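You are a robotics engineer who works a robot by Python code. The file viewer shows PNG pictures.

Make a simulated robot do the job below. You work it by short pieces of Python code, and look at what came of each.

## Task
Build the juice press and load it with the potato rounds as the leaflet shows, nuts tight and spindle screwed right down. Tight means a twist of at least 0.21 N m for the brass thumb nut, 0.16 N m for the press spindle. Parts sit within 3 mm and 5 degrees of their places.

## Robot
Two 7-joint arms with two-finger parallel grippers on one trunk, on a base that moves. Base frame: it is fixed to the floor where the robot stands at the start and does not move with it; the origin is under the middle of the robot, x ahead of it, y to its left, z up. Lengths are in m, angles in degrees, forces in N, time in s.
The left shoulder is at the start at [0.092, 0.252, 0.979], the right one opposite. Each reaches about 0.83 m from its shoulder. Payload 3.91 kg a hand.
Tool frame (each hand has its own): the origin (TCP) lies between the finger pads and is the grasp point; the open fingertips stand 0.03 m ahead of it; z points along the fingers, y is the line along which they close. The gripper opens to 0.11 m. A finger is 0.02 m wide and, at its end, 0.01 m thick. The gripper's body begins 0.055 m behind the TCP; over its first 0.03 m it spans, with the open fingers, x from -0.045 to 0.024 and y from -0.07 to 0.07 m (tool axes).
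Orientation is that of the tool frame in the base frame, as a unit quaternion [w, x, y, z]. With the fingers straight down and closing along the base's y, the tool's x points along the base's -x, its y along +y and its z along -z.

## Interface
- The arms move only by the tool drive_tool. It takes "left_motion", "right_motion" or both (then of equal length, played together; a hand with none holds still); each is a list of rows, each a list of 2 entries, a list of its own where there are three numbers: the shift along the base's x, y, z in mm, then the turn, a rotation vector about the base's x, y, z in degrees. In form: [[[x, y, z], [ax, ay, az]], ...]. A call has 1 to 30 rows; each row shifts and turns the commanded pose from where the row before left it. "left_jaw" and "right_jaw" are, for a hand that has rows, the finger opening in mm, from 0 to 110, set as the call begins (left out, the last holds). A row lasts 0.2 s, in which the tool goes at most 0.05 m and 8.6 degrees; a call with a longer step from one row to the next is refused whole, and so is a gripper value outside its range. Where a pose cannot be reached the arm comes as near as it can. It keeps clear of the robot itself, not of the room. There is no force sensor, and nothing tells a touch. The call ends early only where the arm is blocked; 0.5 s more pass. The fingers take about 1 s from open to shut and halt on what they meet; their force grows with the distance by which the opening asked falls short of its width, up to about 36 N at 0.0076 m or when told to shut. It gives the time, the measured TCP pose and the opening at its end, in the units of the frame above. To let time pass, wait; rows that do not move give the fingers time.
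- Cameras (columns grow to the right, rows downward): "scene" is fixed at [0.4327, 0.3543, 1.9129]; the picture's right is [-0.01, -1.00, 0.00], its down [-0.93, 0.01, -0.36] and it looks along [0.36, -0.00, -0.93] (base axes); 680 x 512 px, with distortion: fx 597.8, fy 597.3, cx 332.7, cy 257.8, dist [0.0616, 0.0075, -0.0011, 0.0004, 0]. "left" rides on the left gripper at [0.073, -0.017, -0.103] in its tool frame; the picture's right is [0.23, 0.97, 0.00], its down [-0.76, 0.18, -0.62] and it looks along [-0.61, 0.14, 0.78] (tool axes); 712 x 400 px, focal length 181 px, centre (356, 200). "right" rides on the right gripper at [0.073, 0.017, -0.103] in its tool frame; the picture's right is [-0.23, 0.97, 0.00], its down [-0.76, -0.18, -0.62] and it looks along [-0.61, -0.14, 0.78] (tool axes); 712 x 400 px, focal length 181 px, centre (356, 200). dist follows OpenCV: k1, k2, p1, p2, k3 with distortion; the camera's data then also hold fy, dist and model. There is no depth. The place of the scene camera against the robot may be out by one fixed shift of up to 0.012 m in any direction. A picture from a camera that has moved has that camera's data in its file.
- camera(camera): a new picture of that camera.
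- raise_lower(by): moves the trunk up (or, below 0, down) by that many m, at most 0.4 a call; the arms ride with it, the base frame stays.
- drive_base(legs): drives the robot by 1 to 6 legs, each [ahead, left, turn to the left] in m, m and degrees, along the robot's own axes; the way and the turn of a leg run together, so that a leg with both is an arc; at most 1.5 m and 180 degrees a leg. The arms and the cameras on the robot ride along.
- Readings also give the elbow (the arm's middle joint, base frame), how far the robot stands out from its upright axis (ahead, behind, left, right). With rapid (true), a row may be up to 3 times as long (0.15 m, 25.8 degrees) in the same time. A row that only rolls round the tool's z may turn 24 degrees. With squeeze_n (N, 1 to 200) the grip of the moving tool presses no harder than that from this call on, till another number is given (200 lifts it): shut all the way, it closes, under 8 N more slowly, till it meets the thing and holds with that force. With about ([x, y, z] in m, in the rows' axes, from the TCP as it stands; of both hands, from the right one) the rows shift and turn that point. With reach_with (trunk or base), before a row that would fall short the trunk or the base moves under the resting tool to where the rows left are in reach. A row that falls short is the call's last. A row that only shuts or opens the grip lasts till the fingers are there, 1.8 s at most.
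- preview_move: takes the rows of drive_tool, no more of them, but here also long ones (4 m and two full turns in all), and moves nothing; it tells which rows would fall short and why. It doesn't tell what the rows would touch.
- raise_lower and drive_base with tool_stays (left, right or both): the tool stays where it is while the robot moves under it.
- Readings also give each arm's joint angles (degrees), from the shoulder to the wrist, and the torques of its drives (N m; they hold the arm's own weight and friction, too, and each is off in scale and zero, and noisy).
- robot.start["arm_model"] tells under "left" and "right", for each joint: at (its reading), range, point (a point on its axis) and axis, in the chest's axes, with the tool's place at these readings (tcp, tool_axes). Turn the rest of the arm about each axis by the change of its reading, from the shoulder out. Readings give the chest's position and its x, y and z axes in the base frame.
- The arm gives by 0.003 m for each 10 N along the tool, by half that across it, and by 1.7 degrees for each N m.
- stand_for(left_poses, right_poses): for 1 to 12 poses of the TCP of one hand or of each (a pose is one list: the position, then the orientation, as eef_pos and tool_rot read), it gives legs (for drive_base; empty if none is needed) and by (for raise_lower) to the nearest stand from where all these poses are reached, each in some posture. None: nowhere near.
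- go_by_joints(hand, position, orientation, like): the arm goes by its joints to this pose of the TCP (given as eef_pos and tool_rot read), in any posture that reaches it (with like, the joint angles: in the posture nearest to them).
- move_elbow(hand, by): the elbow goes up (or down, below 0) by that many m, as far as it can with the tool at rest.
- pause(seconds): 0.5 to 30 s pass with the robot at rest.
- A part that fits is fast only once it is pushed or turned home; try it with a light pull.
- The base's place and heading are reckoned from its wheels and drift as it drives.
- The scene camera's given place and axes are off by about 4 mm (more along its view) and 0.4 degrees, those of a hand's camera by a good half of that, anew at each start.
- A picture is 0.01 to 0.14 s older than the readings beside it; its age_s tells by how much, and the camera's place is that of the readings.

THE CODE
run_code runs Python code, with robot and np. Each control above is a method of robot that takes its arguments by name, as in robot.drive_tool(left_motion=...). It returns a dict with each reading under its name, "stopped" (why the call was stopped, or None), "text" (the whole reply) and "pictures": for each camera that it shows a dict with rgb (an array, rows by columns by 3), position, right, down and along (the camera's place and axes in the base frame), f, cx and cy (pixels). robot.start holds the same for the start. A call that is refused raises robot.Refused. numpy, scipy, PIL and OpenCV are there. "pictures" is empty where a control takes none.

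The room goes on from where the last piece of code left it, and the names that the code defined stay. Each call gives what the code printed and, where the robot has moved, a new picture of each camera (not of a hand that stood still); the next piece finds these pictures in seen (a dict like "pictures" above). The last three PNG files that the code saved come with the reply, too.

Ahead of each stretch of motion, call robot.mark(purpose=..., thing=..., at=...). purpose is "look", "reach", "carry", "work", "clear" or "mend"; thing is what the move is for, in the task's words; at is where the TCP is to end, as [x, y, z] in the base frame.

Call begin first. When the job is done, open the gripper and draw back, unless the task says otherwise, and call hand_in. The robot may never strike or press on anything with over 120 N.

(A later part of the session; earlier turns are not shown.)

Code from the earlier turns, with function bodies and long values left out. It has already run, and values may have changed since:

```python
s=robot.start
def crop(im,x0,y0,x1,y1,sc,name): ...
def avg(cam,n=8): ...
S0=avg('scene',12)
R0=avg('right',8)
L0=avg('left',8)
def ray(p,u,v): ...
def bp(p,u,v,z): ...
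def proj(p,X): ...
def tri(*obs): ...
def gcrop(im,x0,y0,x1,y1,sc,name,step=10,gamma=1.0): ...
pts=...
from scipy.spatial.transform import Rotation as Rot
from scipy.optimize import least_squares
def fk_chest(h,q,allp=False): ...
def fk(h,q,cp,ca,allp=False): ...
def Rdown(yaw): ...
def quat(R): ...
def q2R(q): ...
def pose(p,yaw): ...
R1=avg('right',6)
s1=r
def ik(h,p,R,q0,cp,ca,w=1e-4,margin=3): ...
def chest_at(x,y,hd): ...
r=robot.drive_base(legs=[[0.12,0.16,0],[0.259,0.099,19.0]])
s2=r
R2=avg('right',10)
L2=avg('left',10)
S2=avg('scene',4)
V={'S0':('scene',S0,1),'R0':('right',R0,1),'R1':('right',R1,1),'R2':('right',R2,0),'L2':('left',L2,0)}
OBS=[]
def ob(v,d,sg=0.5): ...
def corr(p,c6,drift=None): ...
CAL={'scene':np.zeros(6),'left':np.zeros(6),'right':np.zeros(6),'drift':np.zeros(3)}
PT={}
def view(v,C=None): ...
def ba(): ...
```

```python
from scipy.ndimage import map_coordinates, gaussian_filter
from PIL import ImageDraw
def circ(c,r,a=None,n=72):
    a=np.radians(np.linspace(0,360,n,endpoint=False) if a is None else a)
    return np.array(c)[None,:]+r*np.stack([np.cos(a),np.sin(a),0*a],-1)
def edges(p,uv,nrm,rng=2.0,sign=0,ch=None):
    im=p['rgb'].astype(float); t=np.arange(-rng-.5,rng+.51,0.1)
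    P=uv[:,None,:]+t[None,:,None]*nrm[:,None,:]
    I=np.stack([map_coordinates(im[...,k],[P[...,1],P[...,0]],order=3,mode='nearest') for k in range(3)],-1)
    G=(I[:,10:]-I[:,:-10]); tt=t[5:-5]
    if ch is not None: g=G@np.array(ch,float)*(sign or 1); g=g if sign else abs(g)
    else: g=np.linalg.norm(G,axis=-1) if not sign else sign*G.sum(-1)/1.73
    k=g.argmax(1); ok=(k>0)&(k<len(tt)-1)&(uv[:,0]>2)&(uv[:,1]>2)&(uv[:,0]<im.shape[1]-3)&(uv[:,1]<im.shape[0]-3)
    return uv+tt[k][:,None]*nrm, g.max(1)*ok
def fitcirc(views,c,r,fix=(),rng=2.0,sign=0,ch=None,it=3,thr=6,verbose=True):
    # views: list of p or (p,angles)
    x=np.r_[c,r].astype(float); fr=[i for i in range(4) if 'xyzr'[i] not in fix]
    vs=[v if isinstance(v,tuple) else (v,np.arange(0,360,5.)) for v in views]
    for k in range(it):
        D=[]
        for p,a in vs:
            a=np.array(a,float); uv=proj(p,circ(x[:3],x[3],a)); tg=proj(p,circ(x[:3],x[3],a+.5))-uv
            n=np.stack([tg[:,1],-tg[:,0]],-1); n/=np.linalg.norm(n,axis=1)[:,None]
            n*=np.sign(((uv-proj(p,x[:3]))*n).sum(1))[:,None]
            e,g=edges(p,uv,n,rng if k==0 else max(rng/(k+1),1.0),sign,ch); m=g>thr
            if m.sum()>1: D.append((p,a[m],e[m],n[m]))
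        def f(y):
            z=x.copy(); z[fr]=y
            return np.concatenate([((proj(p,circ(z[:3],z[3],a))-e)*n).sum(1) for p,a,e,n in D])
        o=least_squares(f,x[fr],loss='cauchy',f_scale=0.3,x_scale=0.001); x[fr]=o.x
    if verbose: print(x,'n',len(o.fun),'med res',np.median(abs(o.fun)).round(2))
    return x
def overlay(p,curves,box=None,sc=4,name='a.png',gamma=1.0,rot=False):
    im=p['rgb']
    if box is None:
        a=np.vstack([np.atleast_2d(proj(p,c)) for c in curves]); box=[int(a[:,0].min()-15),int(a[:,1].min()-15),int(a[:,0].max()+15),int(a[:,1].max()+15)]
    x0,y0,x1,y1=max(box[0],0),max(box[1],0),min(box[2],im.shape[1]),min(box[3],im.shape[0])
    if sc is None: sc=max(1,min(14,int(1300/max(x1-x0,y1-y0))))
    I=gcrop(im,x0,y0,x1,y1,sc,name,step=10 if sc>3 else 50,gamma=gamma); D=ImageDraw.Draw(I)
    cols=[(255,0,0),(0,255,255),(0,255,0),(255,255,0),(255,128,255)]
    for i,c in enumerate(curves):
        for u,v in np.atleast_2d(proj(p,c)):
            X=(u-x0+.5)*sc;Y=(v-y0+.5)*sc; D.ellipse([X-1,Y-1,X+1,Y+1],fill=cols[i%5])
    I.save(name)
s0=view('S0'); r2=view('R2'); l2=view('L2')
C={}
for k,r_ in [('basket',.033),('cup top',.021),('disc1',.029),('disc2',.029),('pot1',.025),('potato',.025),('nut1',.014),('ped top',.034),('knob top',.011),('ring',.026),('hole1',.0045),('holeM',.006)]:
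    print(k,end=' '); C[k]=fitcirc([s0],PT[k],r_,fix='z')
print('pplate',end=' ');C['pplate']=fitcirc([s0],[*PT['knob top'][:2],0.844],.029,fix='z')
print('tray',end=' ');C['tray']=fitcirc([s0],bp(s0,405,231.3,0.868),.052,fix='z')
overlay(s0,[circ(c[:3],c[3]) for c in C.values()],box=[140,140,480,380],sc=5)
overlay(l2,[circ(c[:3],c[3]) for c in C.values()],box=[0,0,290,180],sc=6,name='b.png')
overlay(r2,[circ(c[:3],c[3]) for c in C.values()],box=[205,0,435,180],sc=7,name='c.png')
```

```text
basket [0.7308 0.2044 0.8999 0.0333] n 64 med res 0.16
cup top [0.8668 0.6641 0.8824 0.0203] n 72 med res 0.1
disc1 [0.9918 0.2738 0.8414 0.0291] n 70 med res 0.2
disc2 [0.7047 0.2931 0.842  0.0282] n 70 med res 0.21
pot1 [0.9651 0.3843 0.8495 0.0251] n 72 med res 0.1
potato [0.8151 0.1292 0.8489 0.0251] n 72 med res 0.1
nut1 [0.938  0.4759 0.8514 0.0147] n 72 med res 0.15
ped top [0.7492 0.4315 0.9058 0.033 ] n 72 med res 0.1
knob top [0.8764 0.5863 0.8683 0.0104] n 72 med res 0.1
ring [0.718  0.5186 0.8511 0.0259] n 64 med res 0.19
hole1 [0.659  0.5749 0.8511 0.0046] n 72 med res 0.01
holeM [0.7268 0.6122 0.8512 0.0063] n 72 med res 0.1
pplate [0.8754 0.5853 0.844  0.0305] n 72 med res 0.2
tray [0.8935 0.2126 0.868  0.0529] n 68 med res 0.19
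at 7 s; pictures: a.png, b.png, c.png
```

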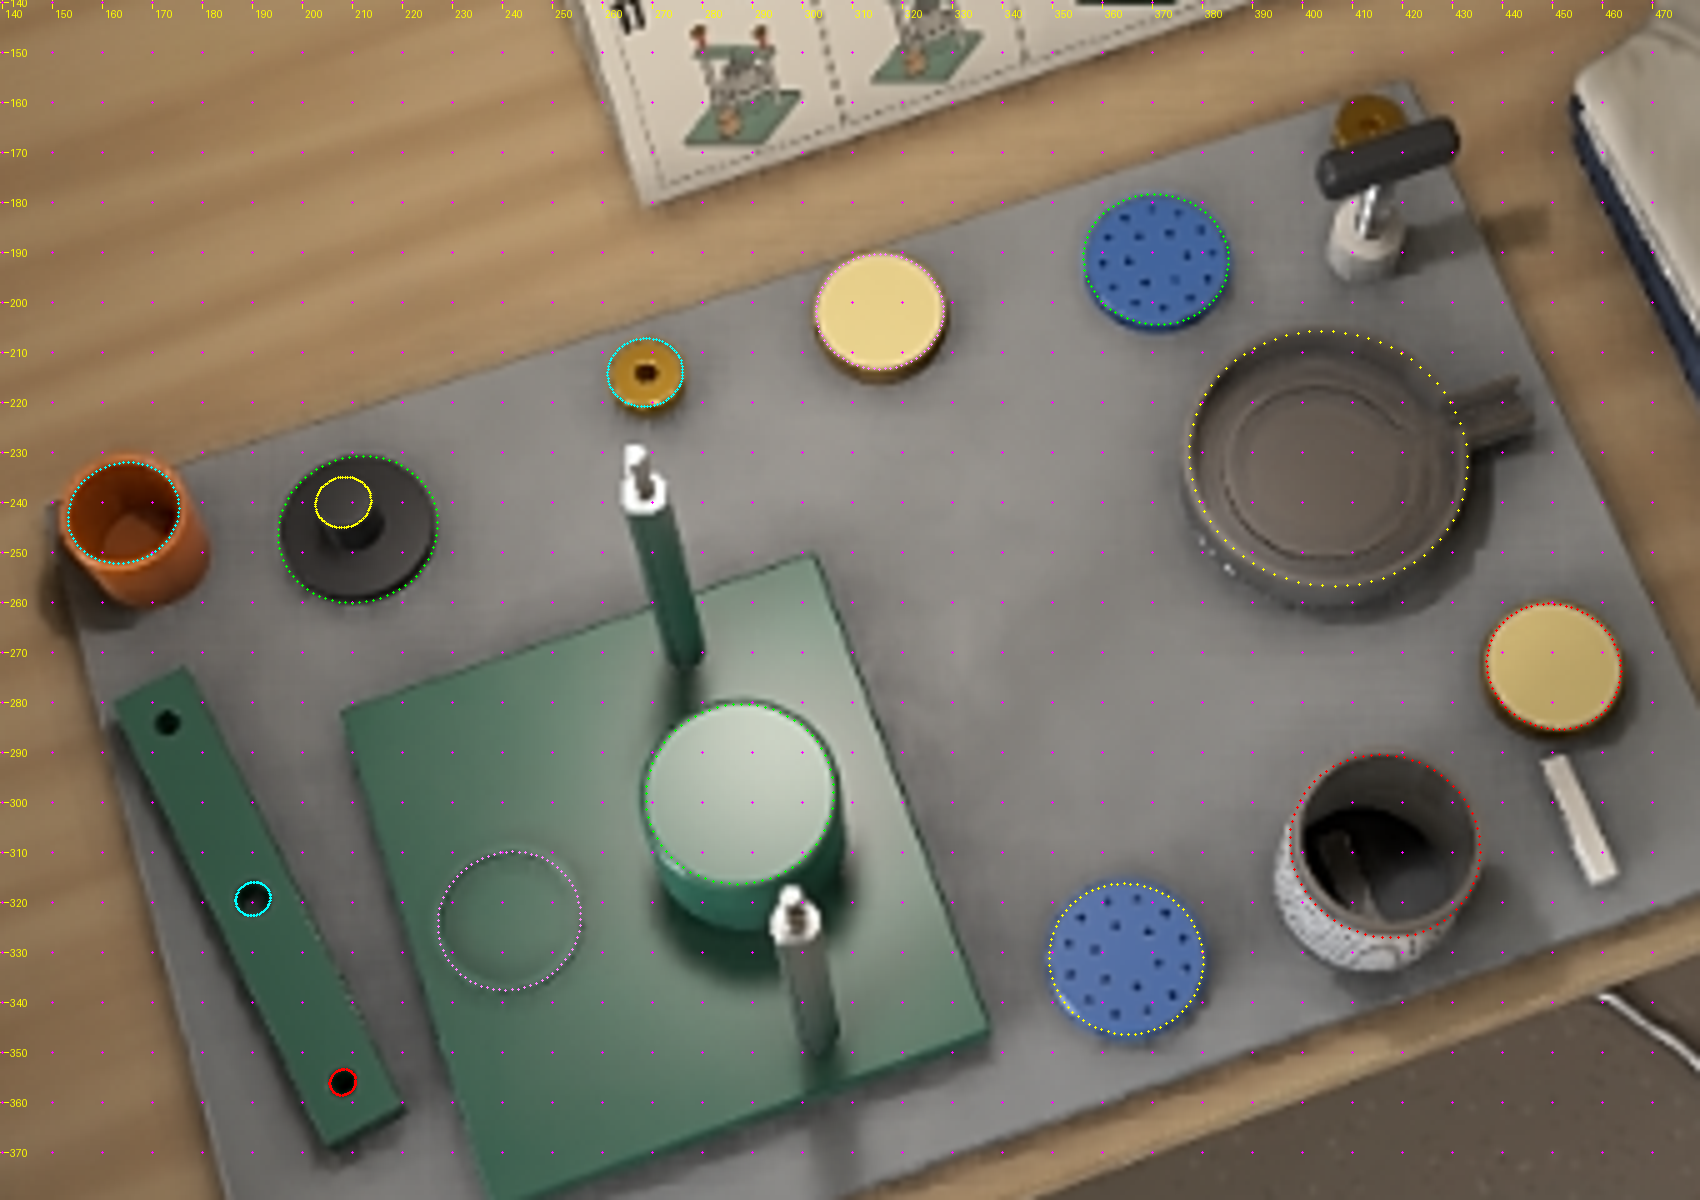

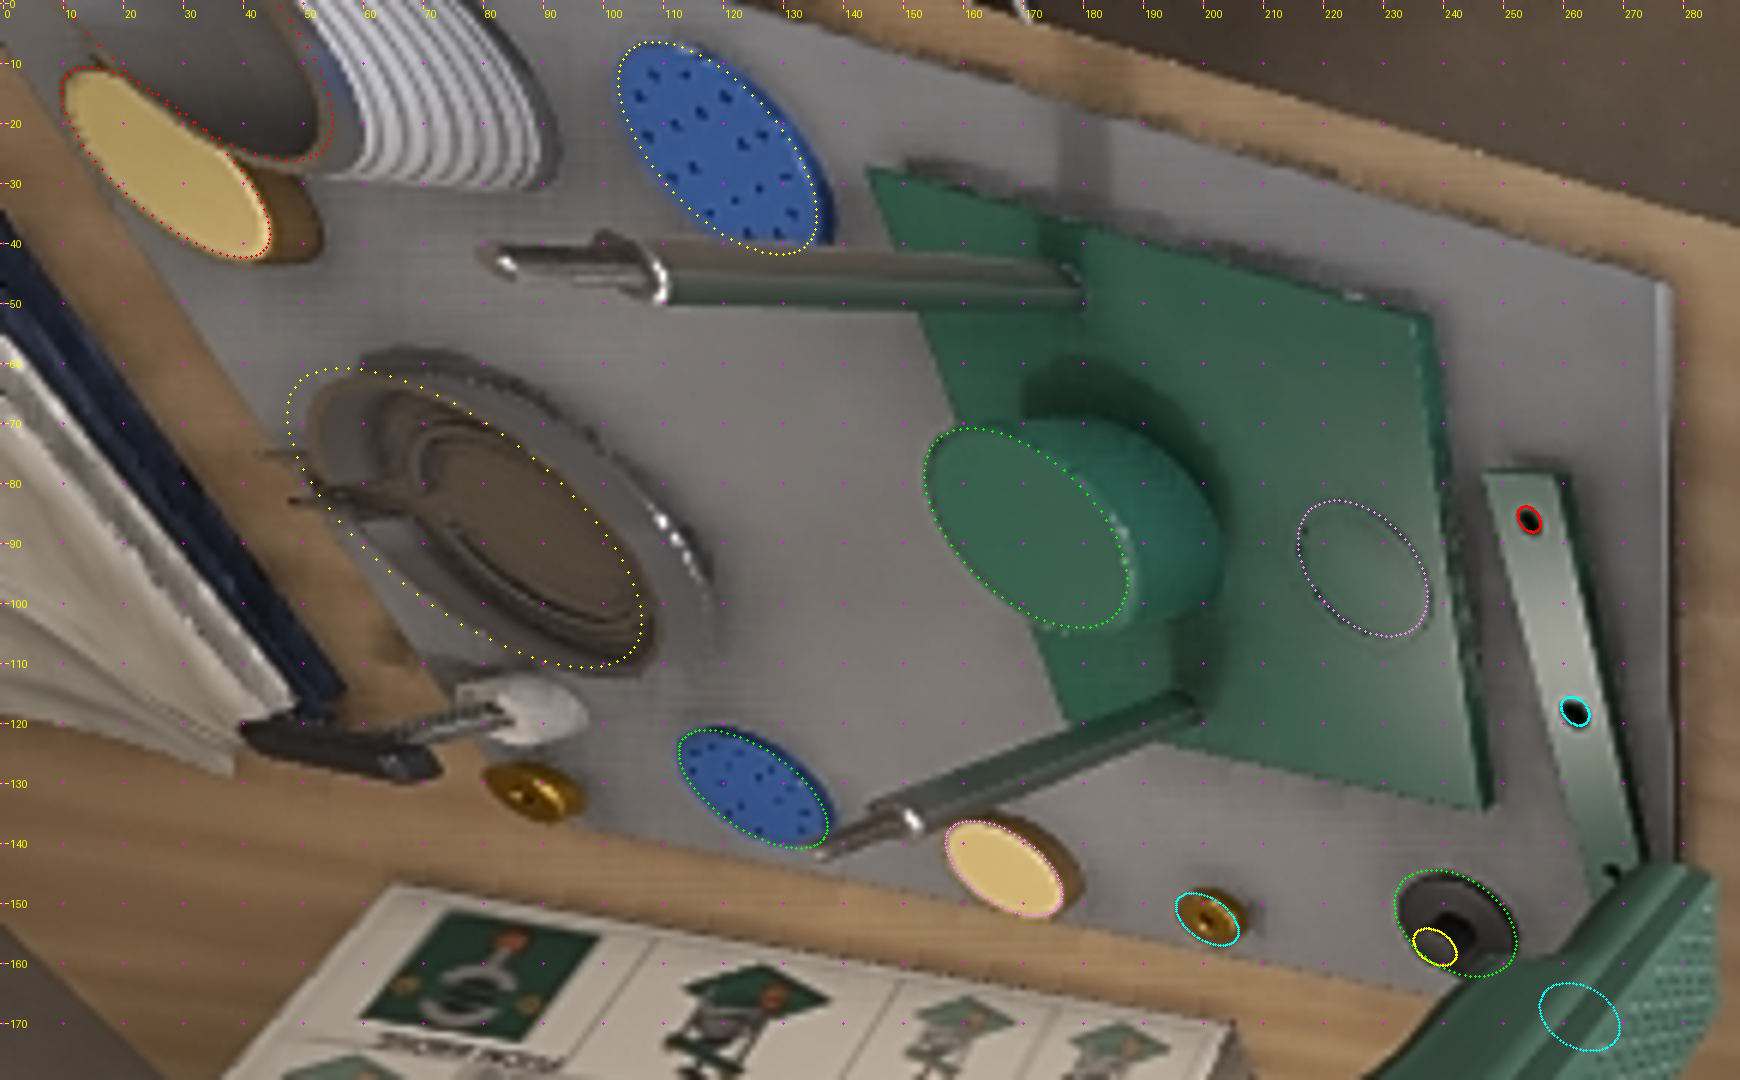

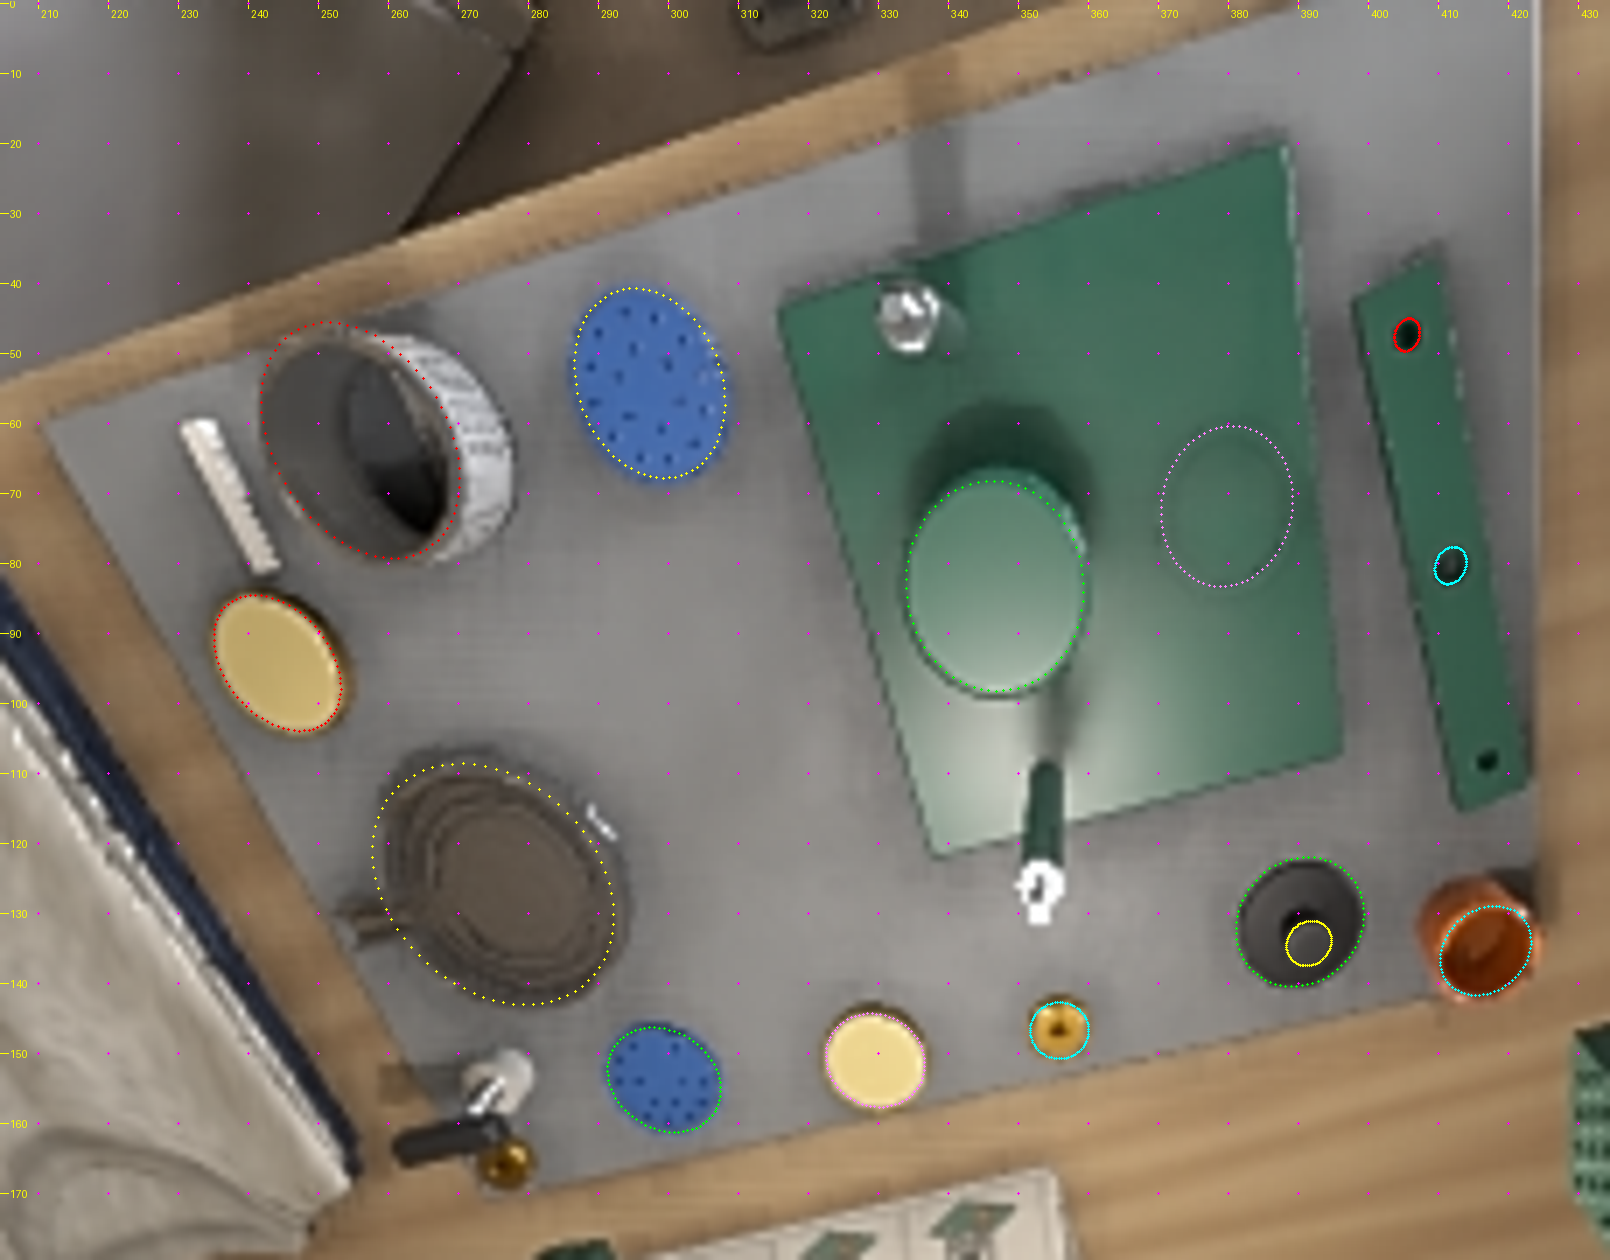

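```python
ST=s2
cp=np.array(ST['chest position']); ca=ST['chest axes']
TL=dict(cupA=(0.866,0.664,0.98),cup=(0.866,0.664,0.885),ring=(0.718,0.5187,0.90),pp=(0.876,0.586,0.88),nut1=(0.938,0.475,0.865),postF=(0.823,0.457,1.06),postN=(0.677,0.406,1.06),bar=(0.727,0.61,0.865),mid=(0.75,0.432,1.16))
for q0 in ([125,30,100,90,75,-85,100],[125,30,100,90,-105,85,-80],[125,30,100,90,75,85,100],[125,30,-100,90,75,85,100]):
    print(q0)
    for k,p in TL.items():
        q,e=ik('left',np.array(p),Rdown(19.5),np.array(q0,float),cp,ca)
        T,A,P=fk('left',q,cp,ca,True)
        print(' ',k,np.round(q),round(e,4),'elbow',P[3].round(2))
```

```text
[125, 30, 100, 90, 75, -85, 100]
  cupA [140. -20. 144. 121. -31. -58. 169.] 0.33 elbow [0.64 0.56 1.3 ]
  cup [122. -20. 144.  50.  48.  68. 166.] 0.041 elbow [0.66 0.57 1.2 ]
  ring [124. -19. 144. 141. -50. -95. 169.] 0.3173 elbow [0.66 0.58 1.21]
  pp [118. -20. 144. 102. -24. -64. 169.] 0.3589 elbow [0.66 0.57 1.18]
  nut1 [105. -20. 144.  13.  54.  75. 169.] 0.1056 elbow [0.66 0.57 1.11]
  postF [145. -20. 144. 141. -59. -96. 169.] 0.4094 elbow [0.63 0.56 1.32]
  postN [167. -20. 144. 141.  74.  82.  92.] 0.2717 elbow [0.56 0.53 1.42]
  bar [130. -14. 144. 141. -45. -81. 169.] 0.283 elbow [0.65 0.6  1.25]
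  mid [153. -20. 144. 141. -69. -98. 169.] 0.4248 elbow [0.61 0.55 1.36]
[125, 30, 100, 90, -105, 85, -80]
  cupA [ 132.  -20.  144.   52. -134.  -78.  -14.] 0.047 elbow [0.65 0.57 1.26]
  cup [ 122.  -20.  144.   50. -132.  -68.  -14.] 0.041 elbow [0.66 0.57 1.2 ]
  ring [ 129.  -20.  144.   86. -109.  -80.  -51.] 0.1912 elbow [0.66 0.57 1.24]
  pp [ 108.  -20.  144.   16. -144.  -85.   11.] 0.0613 elbow [0.66 0.57 1.13]
  nut1 [ 102.  -20.  144.    5. -135.  -80.   15.] 0.064 elbow [0.65 0.57 1.09]
  postF [ 107.  -20.  144.  113. -161.  112.   47.] 0.4977 elbow [0.66 0.57 1.12]
  postN [ 167.  -20.  144.  141. -106.  -82.  -88.] 0.2717 elbow [0.56 0.53 1.42]
  bar [ 129.  -20.  144.   90. -108.  -67.  -55.] 0.1196 elbow [0.66 0.57 1.24]
  mid [ 132.  -20.  144.    5. -119. -112.   24.] 0.1948 elbow [0.65 0.57 1.26]
[125, 30, 100, 90, 75, 85, 100]
  cupA [132. -20. 144.  52.  46.  78. 166.] 0.047 elbow [0.65 0.57 1.26]
  cup [122. -20. 144.  50.  48.  68. 166.] 0.041 elbow [0.66 0.57 1.2 ]
  ring [129. -20. 144.  86.  71.  80. 129.] 0.1912 elbow [0.66 0.57 1.24]
  pp [115. -20. 144.  35.  49.  77. 169.] 0.0732 elbow [0.66 0.57 1.17]
  nut1 [105. -20. 144.  13.  54.  75. 169.] 0.1056 elbow [0.66 0.57 1.11]
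  postF [123. -20. 144.  10.  51. 111. 169.] 0.1708 elbow [0.66 0.57 1.21]
  postN [167. -20. 144. 141.  74.  82.  92.] 0.2717 elbow [0.56 0.53 1.42]
  bar [129. -20. 144.  90.  72.  67. 125.] 0.1196 elbow [0.66 0.57 1.24]
  mid [139. -20. 144.  23.  57. 112. 169.] 0.224 elbow [0.64 0.56 1.29]
[125, 30, -100, 90, 75, 85, 100]
  cupA [ 113.   -3. -144.    5.  -31.  100.  169.] 0.0954 elbow [0.65 0.63 1.16]
  cup [ 104.   -2. -144.    5.  -30.   89.  169.] 0.0885 elbow [0.65 0.63 1.1 ]
  ring [ 144.    7. -143.  114.  110.  -38.   81.] 0.0 elbow [0.6  0.68 1.33]
  pp [ 120.    9. -144.   53.  -18.   56.  169.] 0.1171 elbow [0.63 0.7  1.2 ]
  nut1 [ 101.  -17. -144.    5.  -23.   76.  169.] 0.118 elbow [0.65 0.55 1.09]
  postF [ 144.    5. -118.   86.  125.  -71.   67.] 0.0 elbow [0.6  0.66 1.33]
  postN [ 158.    6. -118.  117.  128.  -56.   88.] 0.0 elbow [0.56 0.64 1.4 ]
  bar [ 126.   34. -144.   93.  -26.   36.  169.] 0.1379 elbow [0.54 0.81 1.22]
  mid [ 167.    7. -144.  106.   17.   36.  169.] 0.162 elbow [0.52 0.65 1.43]
at 7 s; pictures: none, as the robot has not moved
```

```python
for q0 in ([125,30,-100,90,-75,85,-100],[125,30,-100,90,105,-85,80],[105,30,-115,90,-85,75,-100]):
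    print(q0)
    for k,p in TL.items():
        q,e=ik('left',np.array(p),Rdown(19.5),np.array(q0,float),cp,ca)
        T,A,P=fk('left',q,cp,ca,True)
        print(' ',k,np.round(q),round(e,4),'elbow',P[3].round(2))
# path in joint space
for q0 in ([125,30,-100,90,-75,85,-100],[125,30,-100,90,105,-85,80]):
    q1,e=ik('left',np.array([0.866,0.664,1.0]),Rdown(19.5),np.array(q0,float),cp,ca); qa=np.array(ST['left_joint angles'])
    for t in np.linspace(0,1,9):
        T,A,P=fk('left',qa+(q1-qa)*t,cp,ca,True); print(T.round(2),A[:,2].round(2),P[3].round(2))
    print()
```

```text
[125, 30, -100, 90, -75, 85, -100]
  cupA [ 120.   27. -103.   74.  -81.   82. -134.] 0.0 elbow [0.58 0.77 1.21]
  cup [ 111.   25. -107.   71.  -85.   74. -134.] 0.0 elbow [0.59 0.77 1.16]
  ring [ 115.   27. -108.  114.  -95.   74.  -93.] 0.0 elbow [0.58 0.78 1.18]
  pp [ 111.   16. -107.   70.  -86.   73. -126.] 0.0 elbow [0.62 0.73 1.16]
  nut1 [ 106.  -10. -106.   37.  -83.   76. -134.] 0.0 elbow [0.66 0.58 1.13]
  postF [ 128.   10.  -97.   86.  -75.   87. -106.] 0.0 elbow [0.62 0.69 1.26]
  postN [132.  13. -94. 117. -73.  82. -78.] 0.0 elbow [0.61 0.71 1.28]
  bar [ 113.   38. -111.  109.  -98.   70. -107.] 0.0 elbow [0.53 0.82 1.16]
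  mid [138.  13. -90.  96. -64.  93. -96.] 0.0 elbow [0.6  0.7  1.32]
[125, 30, -100, 90, 105, -85, 80]
  cupA [ 120.   27. -103.   74.   99.  -82.   46.] 0.0 elbow [0.58 0.77 1.21]
  cup [ 111.   25. -107.   71.   95.  -74.   46.] 0.0 elbow [0.59 0.77 1.16]
  ring [ 115.   27. -108.  114.   85.  -74.   87.] 0.0 elbow [0.58 0.78 1.18]
  pp [ 111.   16. -107.   70.   94.  -73.   54.] 0.0 elbow [0.62 0.73 1.16]
  nut1 [ 106.   -9. -106.   37.   97.  -76.   46.] 0.0 elbow [0.66 0.58 1.13]
  postF [128.  10. -97.  86. 105. -87.  74.] 0.0 elbow [0.62 0.69 1.26]
  postN [132.  13. -94. 117. 107. -82. 102.] 0.0 elbow [0.61 0.71 1.28]
  bar [ 113.   38. -111.  109.   82.  -70.   73.] 0.0 elbow [0.53 0.82 1.16]
  mid [138.  13. -90.  96. 116. -93.  84.] 0.0 elbow [0.6  0.7  1.32]
[105, 30, -115, 90, -85, 75, -100]
  cupA [ 120.   26. -104.   74.  -81.   82. -134.] 0.0 elbow [0.58 0.77 1.21]
  cup [ 112.   25. -107.   71.  -85.   73. -134.] 0.0 elbow [0.59 0.77 1.16]
  ring [ 115.   27. -108.  114.  -95.   73.  -93.] 0.0 elbow [0.58 0.78 1.18]
  pp [ 111.   16. -107.   70.  -85.   73. -126.] 0.0 elbow [0.62 0.73 1.16]
  nut1 [ 106.  -10. -106.   37.  -82.   75. -134.] 0.0 elbow [0.66 0.58 1.13]
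  postF [ 127.   10.  -97.   86.  -75.   87. -105.] 0.0 elbow [0.62 0.69 1.26]
  postN [131.  13. -93. 117. -73.  83. -78.] 0.0 elbow [0.61 0.71 1.28]
  bar [ 113.   38. -112.  109.  -97.   69. -107.] 0.0 elbow [0.53 0.82 1.17]
  mid [138.  13. -89.  96. -65.  94. -96.] 0.0 elbow [0.6  0.7  1.32]
[0.53 0.8  1.29] [ 0.  0. -1.] [0.24 0.8  1.39]
[0.57 0.95 1.27] [ 0.44  0.26 -0.86] [0.21 0.83 1.32]
[0.61 1.06 1.25] [ 0.65  0.51 -0.56] [0.21 0.86 1.24]
[0.67 1.1  1.23] [ 0.79  0.58 -0.19] [0.25 0.88 1.18]
[0.77 1.04 1.23] [0.93 0.34 0.12] [0.31 0.89 1.14]
[0.87 0.89 1.2 ] [ 0.96 -0.18  0.21] [0.38 0.88 1.12]
[0.9  0.71 1.14] [ 0.72 -0.69 -0.09] [0.46 0.86 1.13]
[0.88 0.62 1.04] [ 0.3  -0.68 -0.67] [0.53 0.82 1.16]
[0.87 0.66 1.  ] [-0.  0. -1.] [0.58 0.77 1.22]

[0.53 0.8  1.29] [ 0.  0. -1.] [0.24 0.8  1.39]
[0.52 0.87 1.25] [ 0.14 -0.17 -0.97] [0.21 0.83 1.32]
[0.53 0.9  1.18] [ 0.24 -0.33 -0.91] [0.21 0.86 1.24]
[0.57 0.91 1.11] [ 0.26 -0.46 -0.85] [0.25 0.88 1.18]
[0.64 0.87 1.05] [ 0.22 -0.54 -0.81] [0.31 0.89 1.14]
[0.71 0.82 1.01] [ 0.13 -0.56 -0.82] [0.38 0.88 1.12]
[0.77 0.75 0.99] [ 0.03 -0.48 -0.88] [0.46 0.86 1.13]
[0.82 0.7  0.99] [-0.02 -0.29 -0.96] [0.53 0.82 1.16]
[0.87 0.66 1.  ] [-0.  0. -1.] [0.58 0.77 1.22]
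at 7 s; pictures: none, as the robot has not moved
```

```python
YAW=19.5
robot.mark(purpose='reach',thing='cup',at=[0.866,0.664,0.886])
r=robot.go_by_joints(hand='left',position=[0.866,0.664,1.03],orientation=quat(Rdown(YAW)),like=[124,27,-101,74,101,-86,46]); print(r['text'])
ST=r
L3=avg('left',8); V['L3']=('left',L3,0)
overlay(view('L3'),[circ(c[:3],c[3]) for c in C.values()],box=[0,0,460,240],sc=4)
```

```text
clock: 11.7
left_eef_pos: [0.8659, 0.6637, 1.0305]
left_tool_rot: [0.0, -0.169, 0.986, 0.004]
left_opening: 0.1099
left_joint angles: [120.6, 26.6, -95.9, 72.8, 97.3, -90.1, 45.9]
left_joint torques: [23.73, -0.14, 9.24, -1.78, -0.05, -0.05, 0.07]
left_elbow: [0.578, 0.7721, 1.2194]
right_eef_pos: [0.764, 0.4577, 1.3619]
right_tool_rot: [0.0, -0.169, 0.986, 0.0]
right_opening: 0.1101
right_joint angles: [155.6, -0.7, -86.2, 54.4, -54.2, 115.5, -115.1]
right_joint torques: [17.38, 5.03, 4.83, -5.03, -0.06, -0.03, -0.01]
right_elbow: [0.7131, 0.1929, 1.4037]
trunk travel left (down, up): [-0.436, 0.078]
robot x, y, heading: [0.3628, 0.3005, 19.4]
stands out: [0.649, 0.28, 0.446, 0.308]
chest position: [0.3948, 0.3121, 1.1834]
chest axes: [[0.8704, 0.3062, -0.3854], [-0.3319, 0.9433, 0.0], [0.3636, 0.1279, 0.9227]]
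at 12 s; pictures: scene, left, a.png
```

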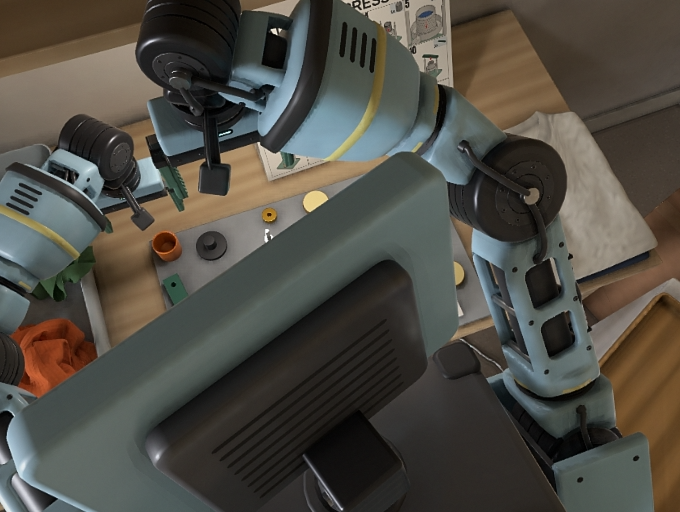

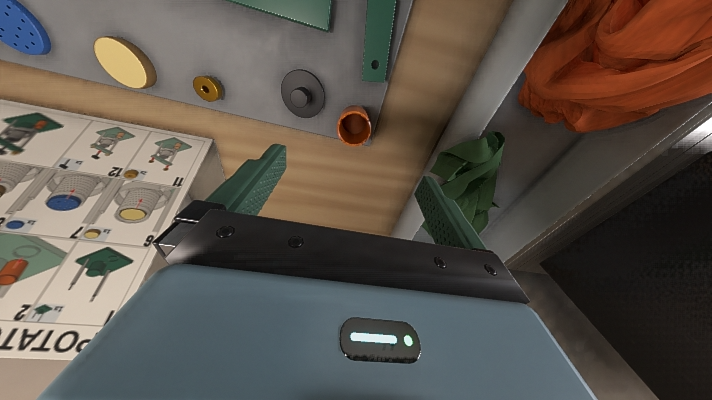

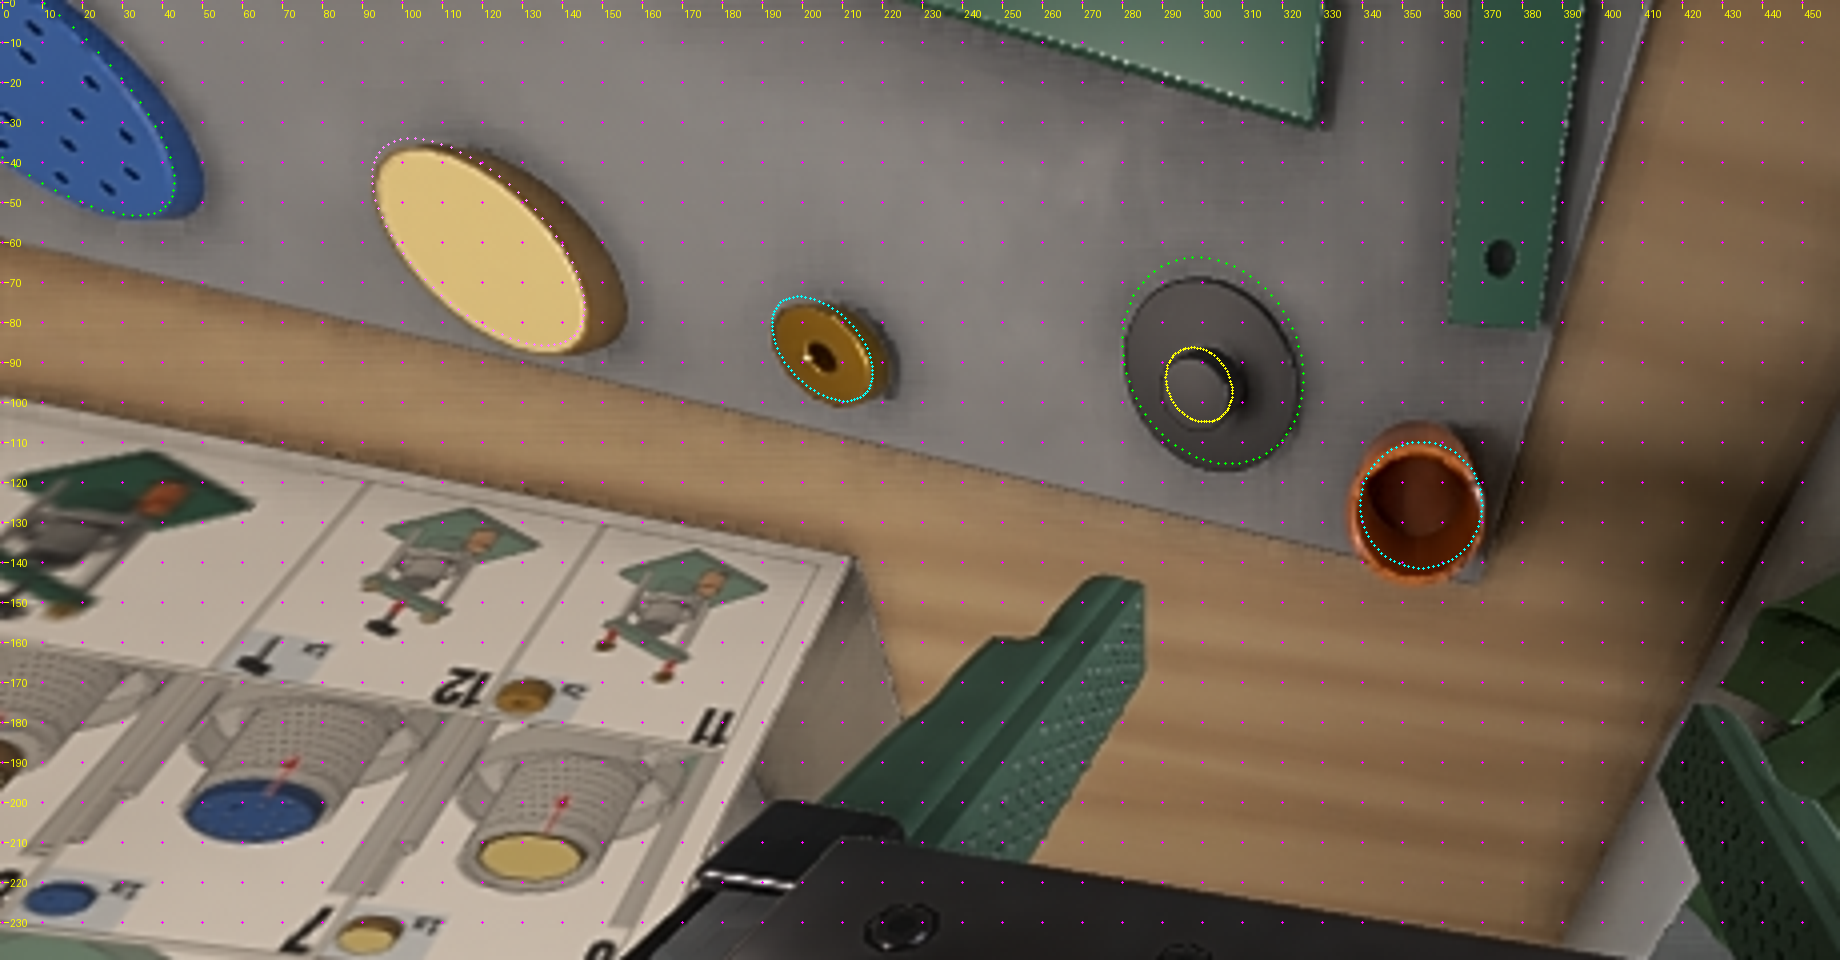

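```python
VN={}
def view(v,C=None,N=None):
    C=C or CAL; N=VN if N is None else N; c,p,old=V[v]
    p=corr(p,C[c],C['drift'] if old else None)
    return corr(p,N[v]) if v in N else p
def ba(show=True,only=None):
    names=sorted({o[1] for o in OBS if sum(x[1]==o[1] for x in OBS)>1})
    for n in names:
        if n not in PT: PT[n]=tri(*[(view(o[0]),o[2],o[3]) for o in OBS if o[1]==n])[0]
    O=[o for o in OBS if o[1] in names]
    vn=[v for v in V if V[v][0]!='scene' and any(o[0]==v for o in O)]; used=[v for v in V if any(o[0]==v for o in O)]
    k=21+6*len(vn)
    x0=np.r_[CAL['scene'],CAL['left'],CAL['right'],CAL['drift'],np.concatenate([VN.get(v,np.zeros(6)) for v in vn]),np.concatenate([PT[n] for n in names])]
    sg=np.r_[[.006]*3,[.008]*3,[.004]*3,[.0018]*3,[.004]*3,[.0018]*3,.008,.008,.01,([.0015]*3+[.0006]*3)*len(vn)]
    def un(x): return {'scene':x[:6],'left':x[6:12],'right':x[12:18],'drift':x[18:21]},{v:x[21+6*i:27+6*i] for i,v in enumerate(vn)}
    G={v:([names.index(o[1]) for o in O if o[0]==v],np.array([o[2:5] for o in O if o[0]==v])) for v in used}
    O=[o for v in used for o in O if o[0]==v]
    def f(x):
        Cc,N=un(x); X=x[k:].reshape(-1,3)
        return np.r_[np.concatenate([((np.atleast_2d(proj(view(v,Cc,N),X[G[v][0]]))-G[v][1][:,:2])/G[v][1][:,2:]).ravel() for v in used]),x[:k]/sg]
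    o=least_squares(f,x0,loss='soft_l1',f_scale=1.5,x_scale=0.002); a,b=un(o.x); CAL.update(a); VN.update(b)
    sd=np.sqrt(np.diag(np.linalg.inv(o.jac.T@o.jac)))
    for i,n in enumerate(names):
        PT[n]=o.x[k+3*i:k+3+3*i]
        if show and (only is None or n in only): print(n,PT[n],(sd[k+3*i:k+3+3*i]*1000).round(1))
    for c in CAL: print(c,(CAL[c]*1000).round(1))
    for v in vn[-4:]: print(v,(VN[v]*1000).round(1))
    res=o.fun[:-k].reshape(-1,2); print('rms',res.std())
    for ob_,e in zip(O,res):
        if np.linalg.norm(e)>2: print('big',ob_,e)
RAD={'cup top':.0203,'pot1':.0251,'potato':.0251,'nut1':.0143,'nut2':.0143,'knob top':.0104,'hole1':.0046,'hole2':.0046,'holeM':.0063,'disc1':.0285,'disc2':.0285,'ring':.0259,'ped top':.033,'basket':.031}
def obc(v,name,r=None,uv=None,ang=None,sg=0.3,z=None,**kw):
    p=view(v); z=PT[name][2] if z is None else z; c=PT[name] if uv is None else bp(p,*uv,z)
    print(v,name,end=' '); x=fitcirc([(p,ang) if ang is not None else p],c,r or RAD[name],fix=kw.pop('fix','z'),**kw)
    u=proj(p,x[:3]); OBS[:]=[o for o in OBS if not(o[0]==v and o[1]==name)]; OBS.append((v,name,u[0],u[1],sg)); return circ(x[:3],x[3])
cs=[obc('L3','cup top',uv=(353.7,128),sign=1),obc('L3','pot1',uv=(119.5,63),sign=-1),obc('L3','knob top',uv=(299,98)),obc('L3','hole2',uv=(374.5,64),sign=1),obc('L3','nut1',r=.0045,uv=(204.3,89),sign=1)]
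ob('L3',{'plate FL':(328.5,30.3,0.7)})
for n in ('cup top','pot1','potato','knob top','hole1','hole2','holeM','ring','ped top'): obc('S0',n)
for n in ('pot1','potato','hole1','holeM','ped top'): obc('R2',n)
for n in ('pot1','hole1','holeM'): obc('L2',n)
overlay(view('L3'),cs,box=[80,20,400,160],sc=5)
ba()
```

```text
L3 cup top [0.8702 0.665  0.8824 0.0205] n 69 med res 0.19
L3 pot1 [0.9674 0.3849 0.8495 0.0249] n 72 med res 0.1
L3 knob top [0.8795 0.5862 0.8683 0.0099] n 71 med res 0.1
L3 hole2 [0.798  0.6497 0.8513 0.0047] n 72 med res 0.09
L3 nut1 [0.9403 0.4759 0.8514 0.0042] n 72 med res 0.1
S0 cup top [0.8668 0.6641 0.8824 0.0203] n 72 med res 0.1
S0 pot1 [0.9651 0.3843 0.8495 0.0251] n 72 med res 0.1
S0 potato [0.8151 0.1292 0.8489 0.0251] n 72 med res 0.09
S0 knob top [0.8764 0.5863 0.8683 0.0104] n 72 med res 0.1
S0 hole1 [0.659  0.5749 0.8511 0.0046] n 72 med res 0.09
S0 hole2 [0.7944 0.6492 0.8513 0.0045] n 72 med res 0.02
S0 holeM [0.7268 0.6122 0.8512 0.0063] n 72 med res 0.1
S0 ring [0.718  0.5186 0.8511 0.0259] n 64 med res 0.16
S0 ped top [0.7492 0.4315 0.9058 0.033 ] n 72 med res 0.1
R2 pot1 [0.9656 0.3843 0.8495 0.0252] n 72 med res 0.1
R2 potato [0.8154 0.1292 0.8489 0.0251] n 72 med res 0.1
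R2 hole1 [0.6592 0.5751 0.8511 0.0043] n 72 med res 0.09
R2 holeM [0.727  0.6126 0.8512 0.0065] n 72 med res 0.1
R2 ped top [0.7497 0.4316 0.9058 0.0328] n 68 med res 0.13
L2 pot1 [0.966  0.3845 0.8495 0.0251] n 72 med res 0.1
L2 hole1 [0.6601 0.5755 0.8511 0.0045] n 72 med res 0.09
L2 holeM [0.7283 0.6126 0.8512 0.0062] n 72 med res 0.09
basket [0.7335 0.2013 0.8985] [2.2 2.4 4.5]
cup top [0.8696 0.6649 0.8813] [1.9 1.8 2.8]
disc1 [0.994  0.2714 0.8393] [2.6 2.4 3.5]
disc2 [0.7062 0.2919 0.8407] [2.  2.2 3.4]
handle [1.0011 0.1879 0.9111] [3.5 3.2 4.7]
hole1 [0.6611 0.5753 0.8497] [1.8 1.8 2.2]
hole2 [0.7973 0.6496 0.85  ] [1.8 1.7 2.4]
holeM [0.7292 0.6126 0.8499] [1.9 1.8 2.3]
knob top [0.8792 0.5861 0.8673] [1.9 1.7 2.5]
mat NL [0.5561 0.5924 0.8338] [2.  1.9 2.4]
mat NR [0.7433 0.049  0.8314] [2.4 2.7 3.8]
nut1 [0.9406 0.4753 0.8499] [2.1 1.9 2.7]
nut2 [1.0513 0.1845 0.8472] [2.8 2.7 3.6]
ped top [0.7512 0.4311 0.9045] [1.8 1.8 2.5]
plate FL [0.8015 0.5857 0.8484] [1.9 1.8 2.4]
plate FR [0.8656 0.4093 0.846 ] [ 4.7  2.  12. ]
plate NL [0.6163 0.52   0.848 ] [1.9 1.9 2.4]
plate NR [0.6788 0.3431 0.8476] [2.  2.  2.5]
postF sh [0.8249 0.4574 1.0038] [1.8 1.7 2. ]
postF top [0.8254 0.4579 1.0344] [1.7 1.7 2. ]
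postN sh [0.6789 0.4056 1.0041] [1.7 1.8 1.9]
postN top [0.6782 0.4057 1.0351] [1.7 1.8 1.8]
pot1 [0.9685 0.3836 0.8477] [2.1 2.  2.4]
potato [0.8173 0.1276 0.8475] [2.2 2.4 3. ]
ring [0.72   0.5188 0.85  ] [1.9 1.8 2.4]
scene [-0.8  3.2 -0.4 -2.1 -2.4 -5.2]
left [-1.9  4.1 -2.2  0.2  0.2  0.7]
right [-2.8 -1.8  0.1 -0.4 -0.3 -0.4]
drift [6.8 0.2 3.6]
R0 [-0.  -0.1 -0.2 -0.  -0.   0.1]
R2 [-0.3 -0.1  0.2 -0.  -0.  -0.1]
L2 [-0.6  0.   0.1 -0.   0.2  0.1]
L3 [ 0.3  0.5 -0.4  0.1 -0.2 -0. ]
rms 0.43443755431860087
at 12 s; pictures: a.png
```

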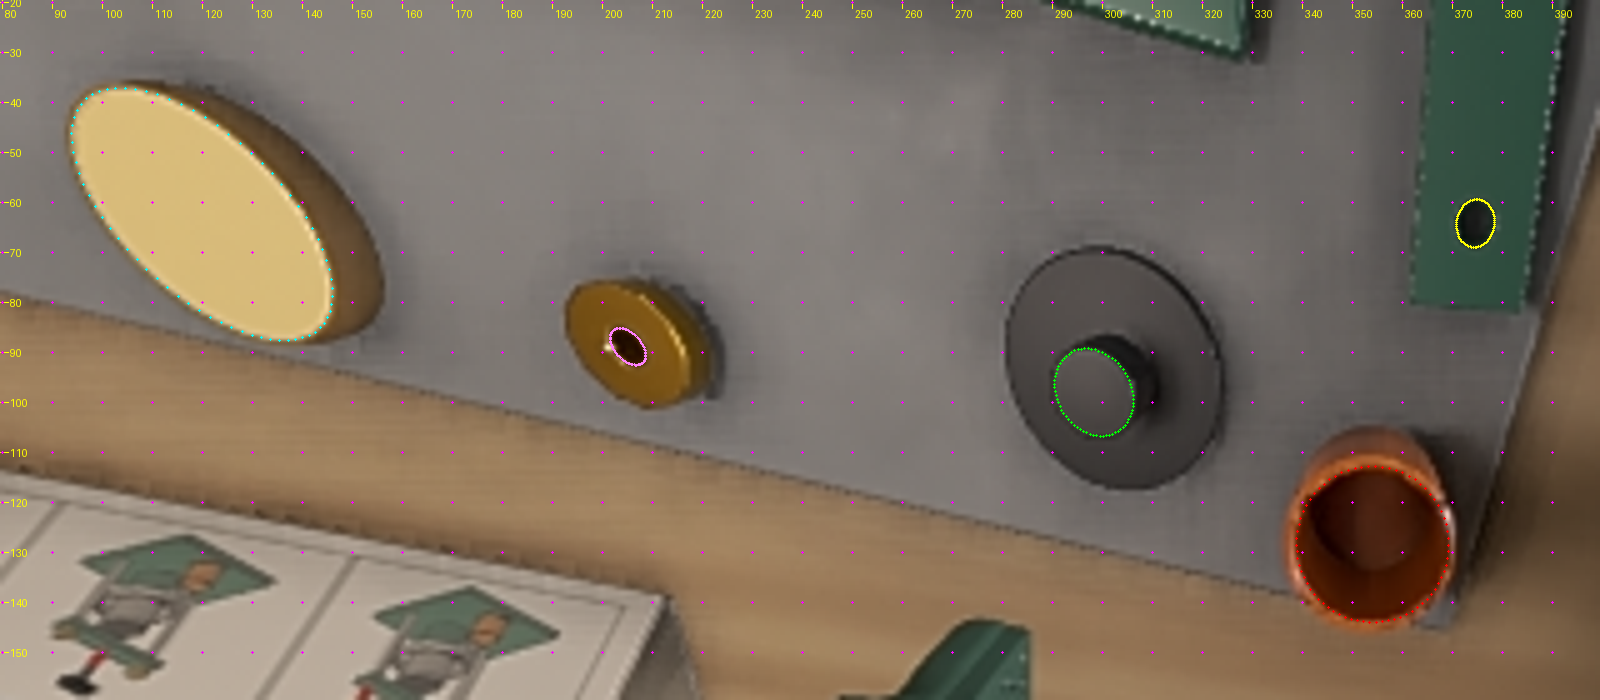

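```python
def toolcam(h,p,st,c6=None):
    # picture with camera pose expressed in the tool frame (nominal mount + correction)
    sg=-1 if h=='left' else 1
    q=dict(p); R=q2R(st[h+'_tool_rot']); 
    q['position']=R.T@(np.array(p['position'])-st[h+'_eef_pos'])
    for k in('right','down','along'): q[k]=R.T@np.array(p[k])
    return q
for h,p,st in (('left',L0,s),('left',L2,s2),('left',L3,ST),('right',R0,s),('right',R1,s1),('right',R2,s2)):
    q=toolcam(h,p,st); print(h,q['position'],q['right'],q['down'],q['along'])
print(ST['left_tool_rot'],ST['left_eef_pos'],ST['left_joint angles'],ST['left_joint torques'])
def line(a,b,n=20): return np.linspace(a,b,n)
def fing(o):
    cs=[]
    for sy in(-1,1):
        y=sy*o/2
        cs.append(np.vstack([line([.01,y,-.03],[.01,y,.03],13),line([.01,y,.03],[-.01,y,.03],11),line([-.01,y,.03],[-.01,y,-.03],13),line([.01,y,.03],[.01,y+sy*.01,.03],6)]))
    return cs
q=corr(toolcam('left',L2,s2),CAL['left']); overlay(q,fing(.11),box=[200,130,500,260],sc=6,name='a.png',gamma=.7)
q=corr(toolcam('right',R2,s2),CAL['right']); overlay(q,fing(.11),box=[220,130,520,260],sc=6,name='b.png',gamma=.7)
```

```text
left [ 0.0722 -0.0161 -0.1041] [ 0.226   0.9742 -0.0005] [-0.763   0.1767 -0.6219] [-0.6057  0.1408  0.7832]
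left [ 0.0731 -0.0178 -0.1034] [ 0.2275  0.9737 -0.0003] [-0.7617  0.1778 -0.623 ] [-0.6066  0.142   0.7823]
left [ 0.0722 -0.0169 -0.1019] [0.2258 0.9742 0.0014] [-0.7631  0.1776 -0.6215] [-0.6057  0.1393  0.7833]
right [ 0.0725  0.0171 -0.1027] [-0.2258  0.9741 -0.0005] [-0.7612 -0.1767 -0.624 ] [-0.6079 -0.1405  0.7814]
right [ 0.0726  0.0169 -0.1014] [-0.2276  0.9737 -0.0004] [-0.7604 -0.1779 -0.6245] [-0.6083 -0.1418  0.781 ]
right [ 0.0739  0.0176 -0.0996] [-0.2265  0.9739  0.0012] [-0.7597 -0.1759 -0.626 ] [-0.6095 -0.1426  0.7799]
[0.0, -0.169, 0.986, 0.004] [0.8659, 0.6637, 1.0305] [120.6, 26.6, -95.9, 72.8, 97.3, -90.1, 45.9] [23.73, -0.14, 9.24, -1.78, -0.05, -0.05, 0.07]
at 12 s; pictures: a.png, b.png
```

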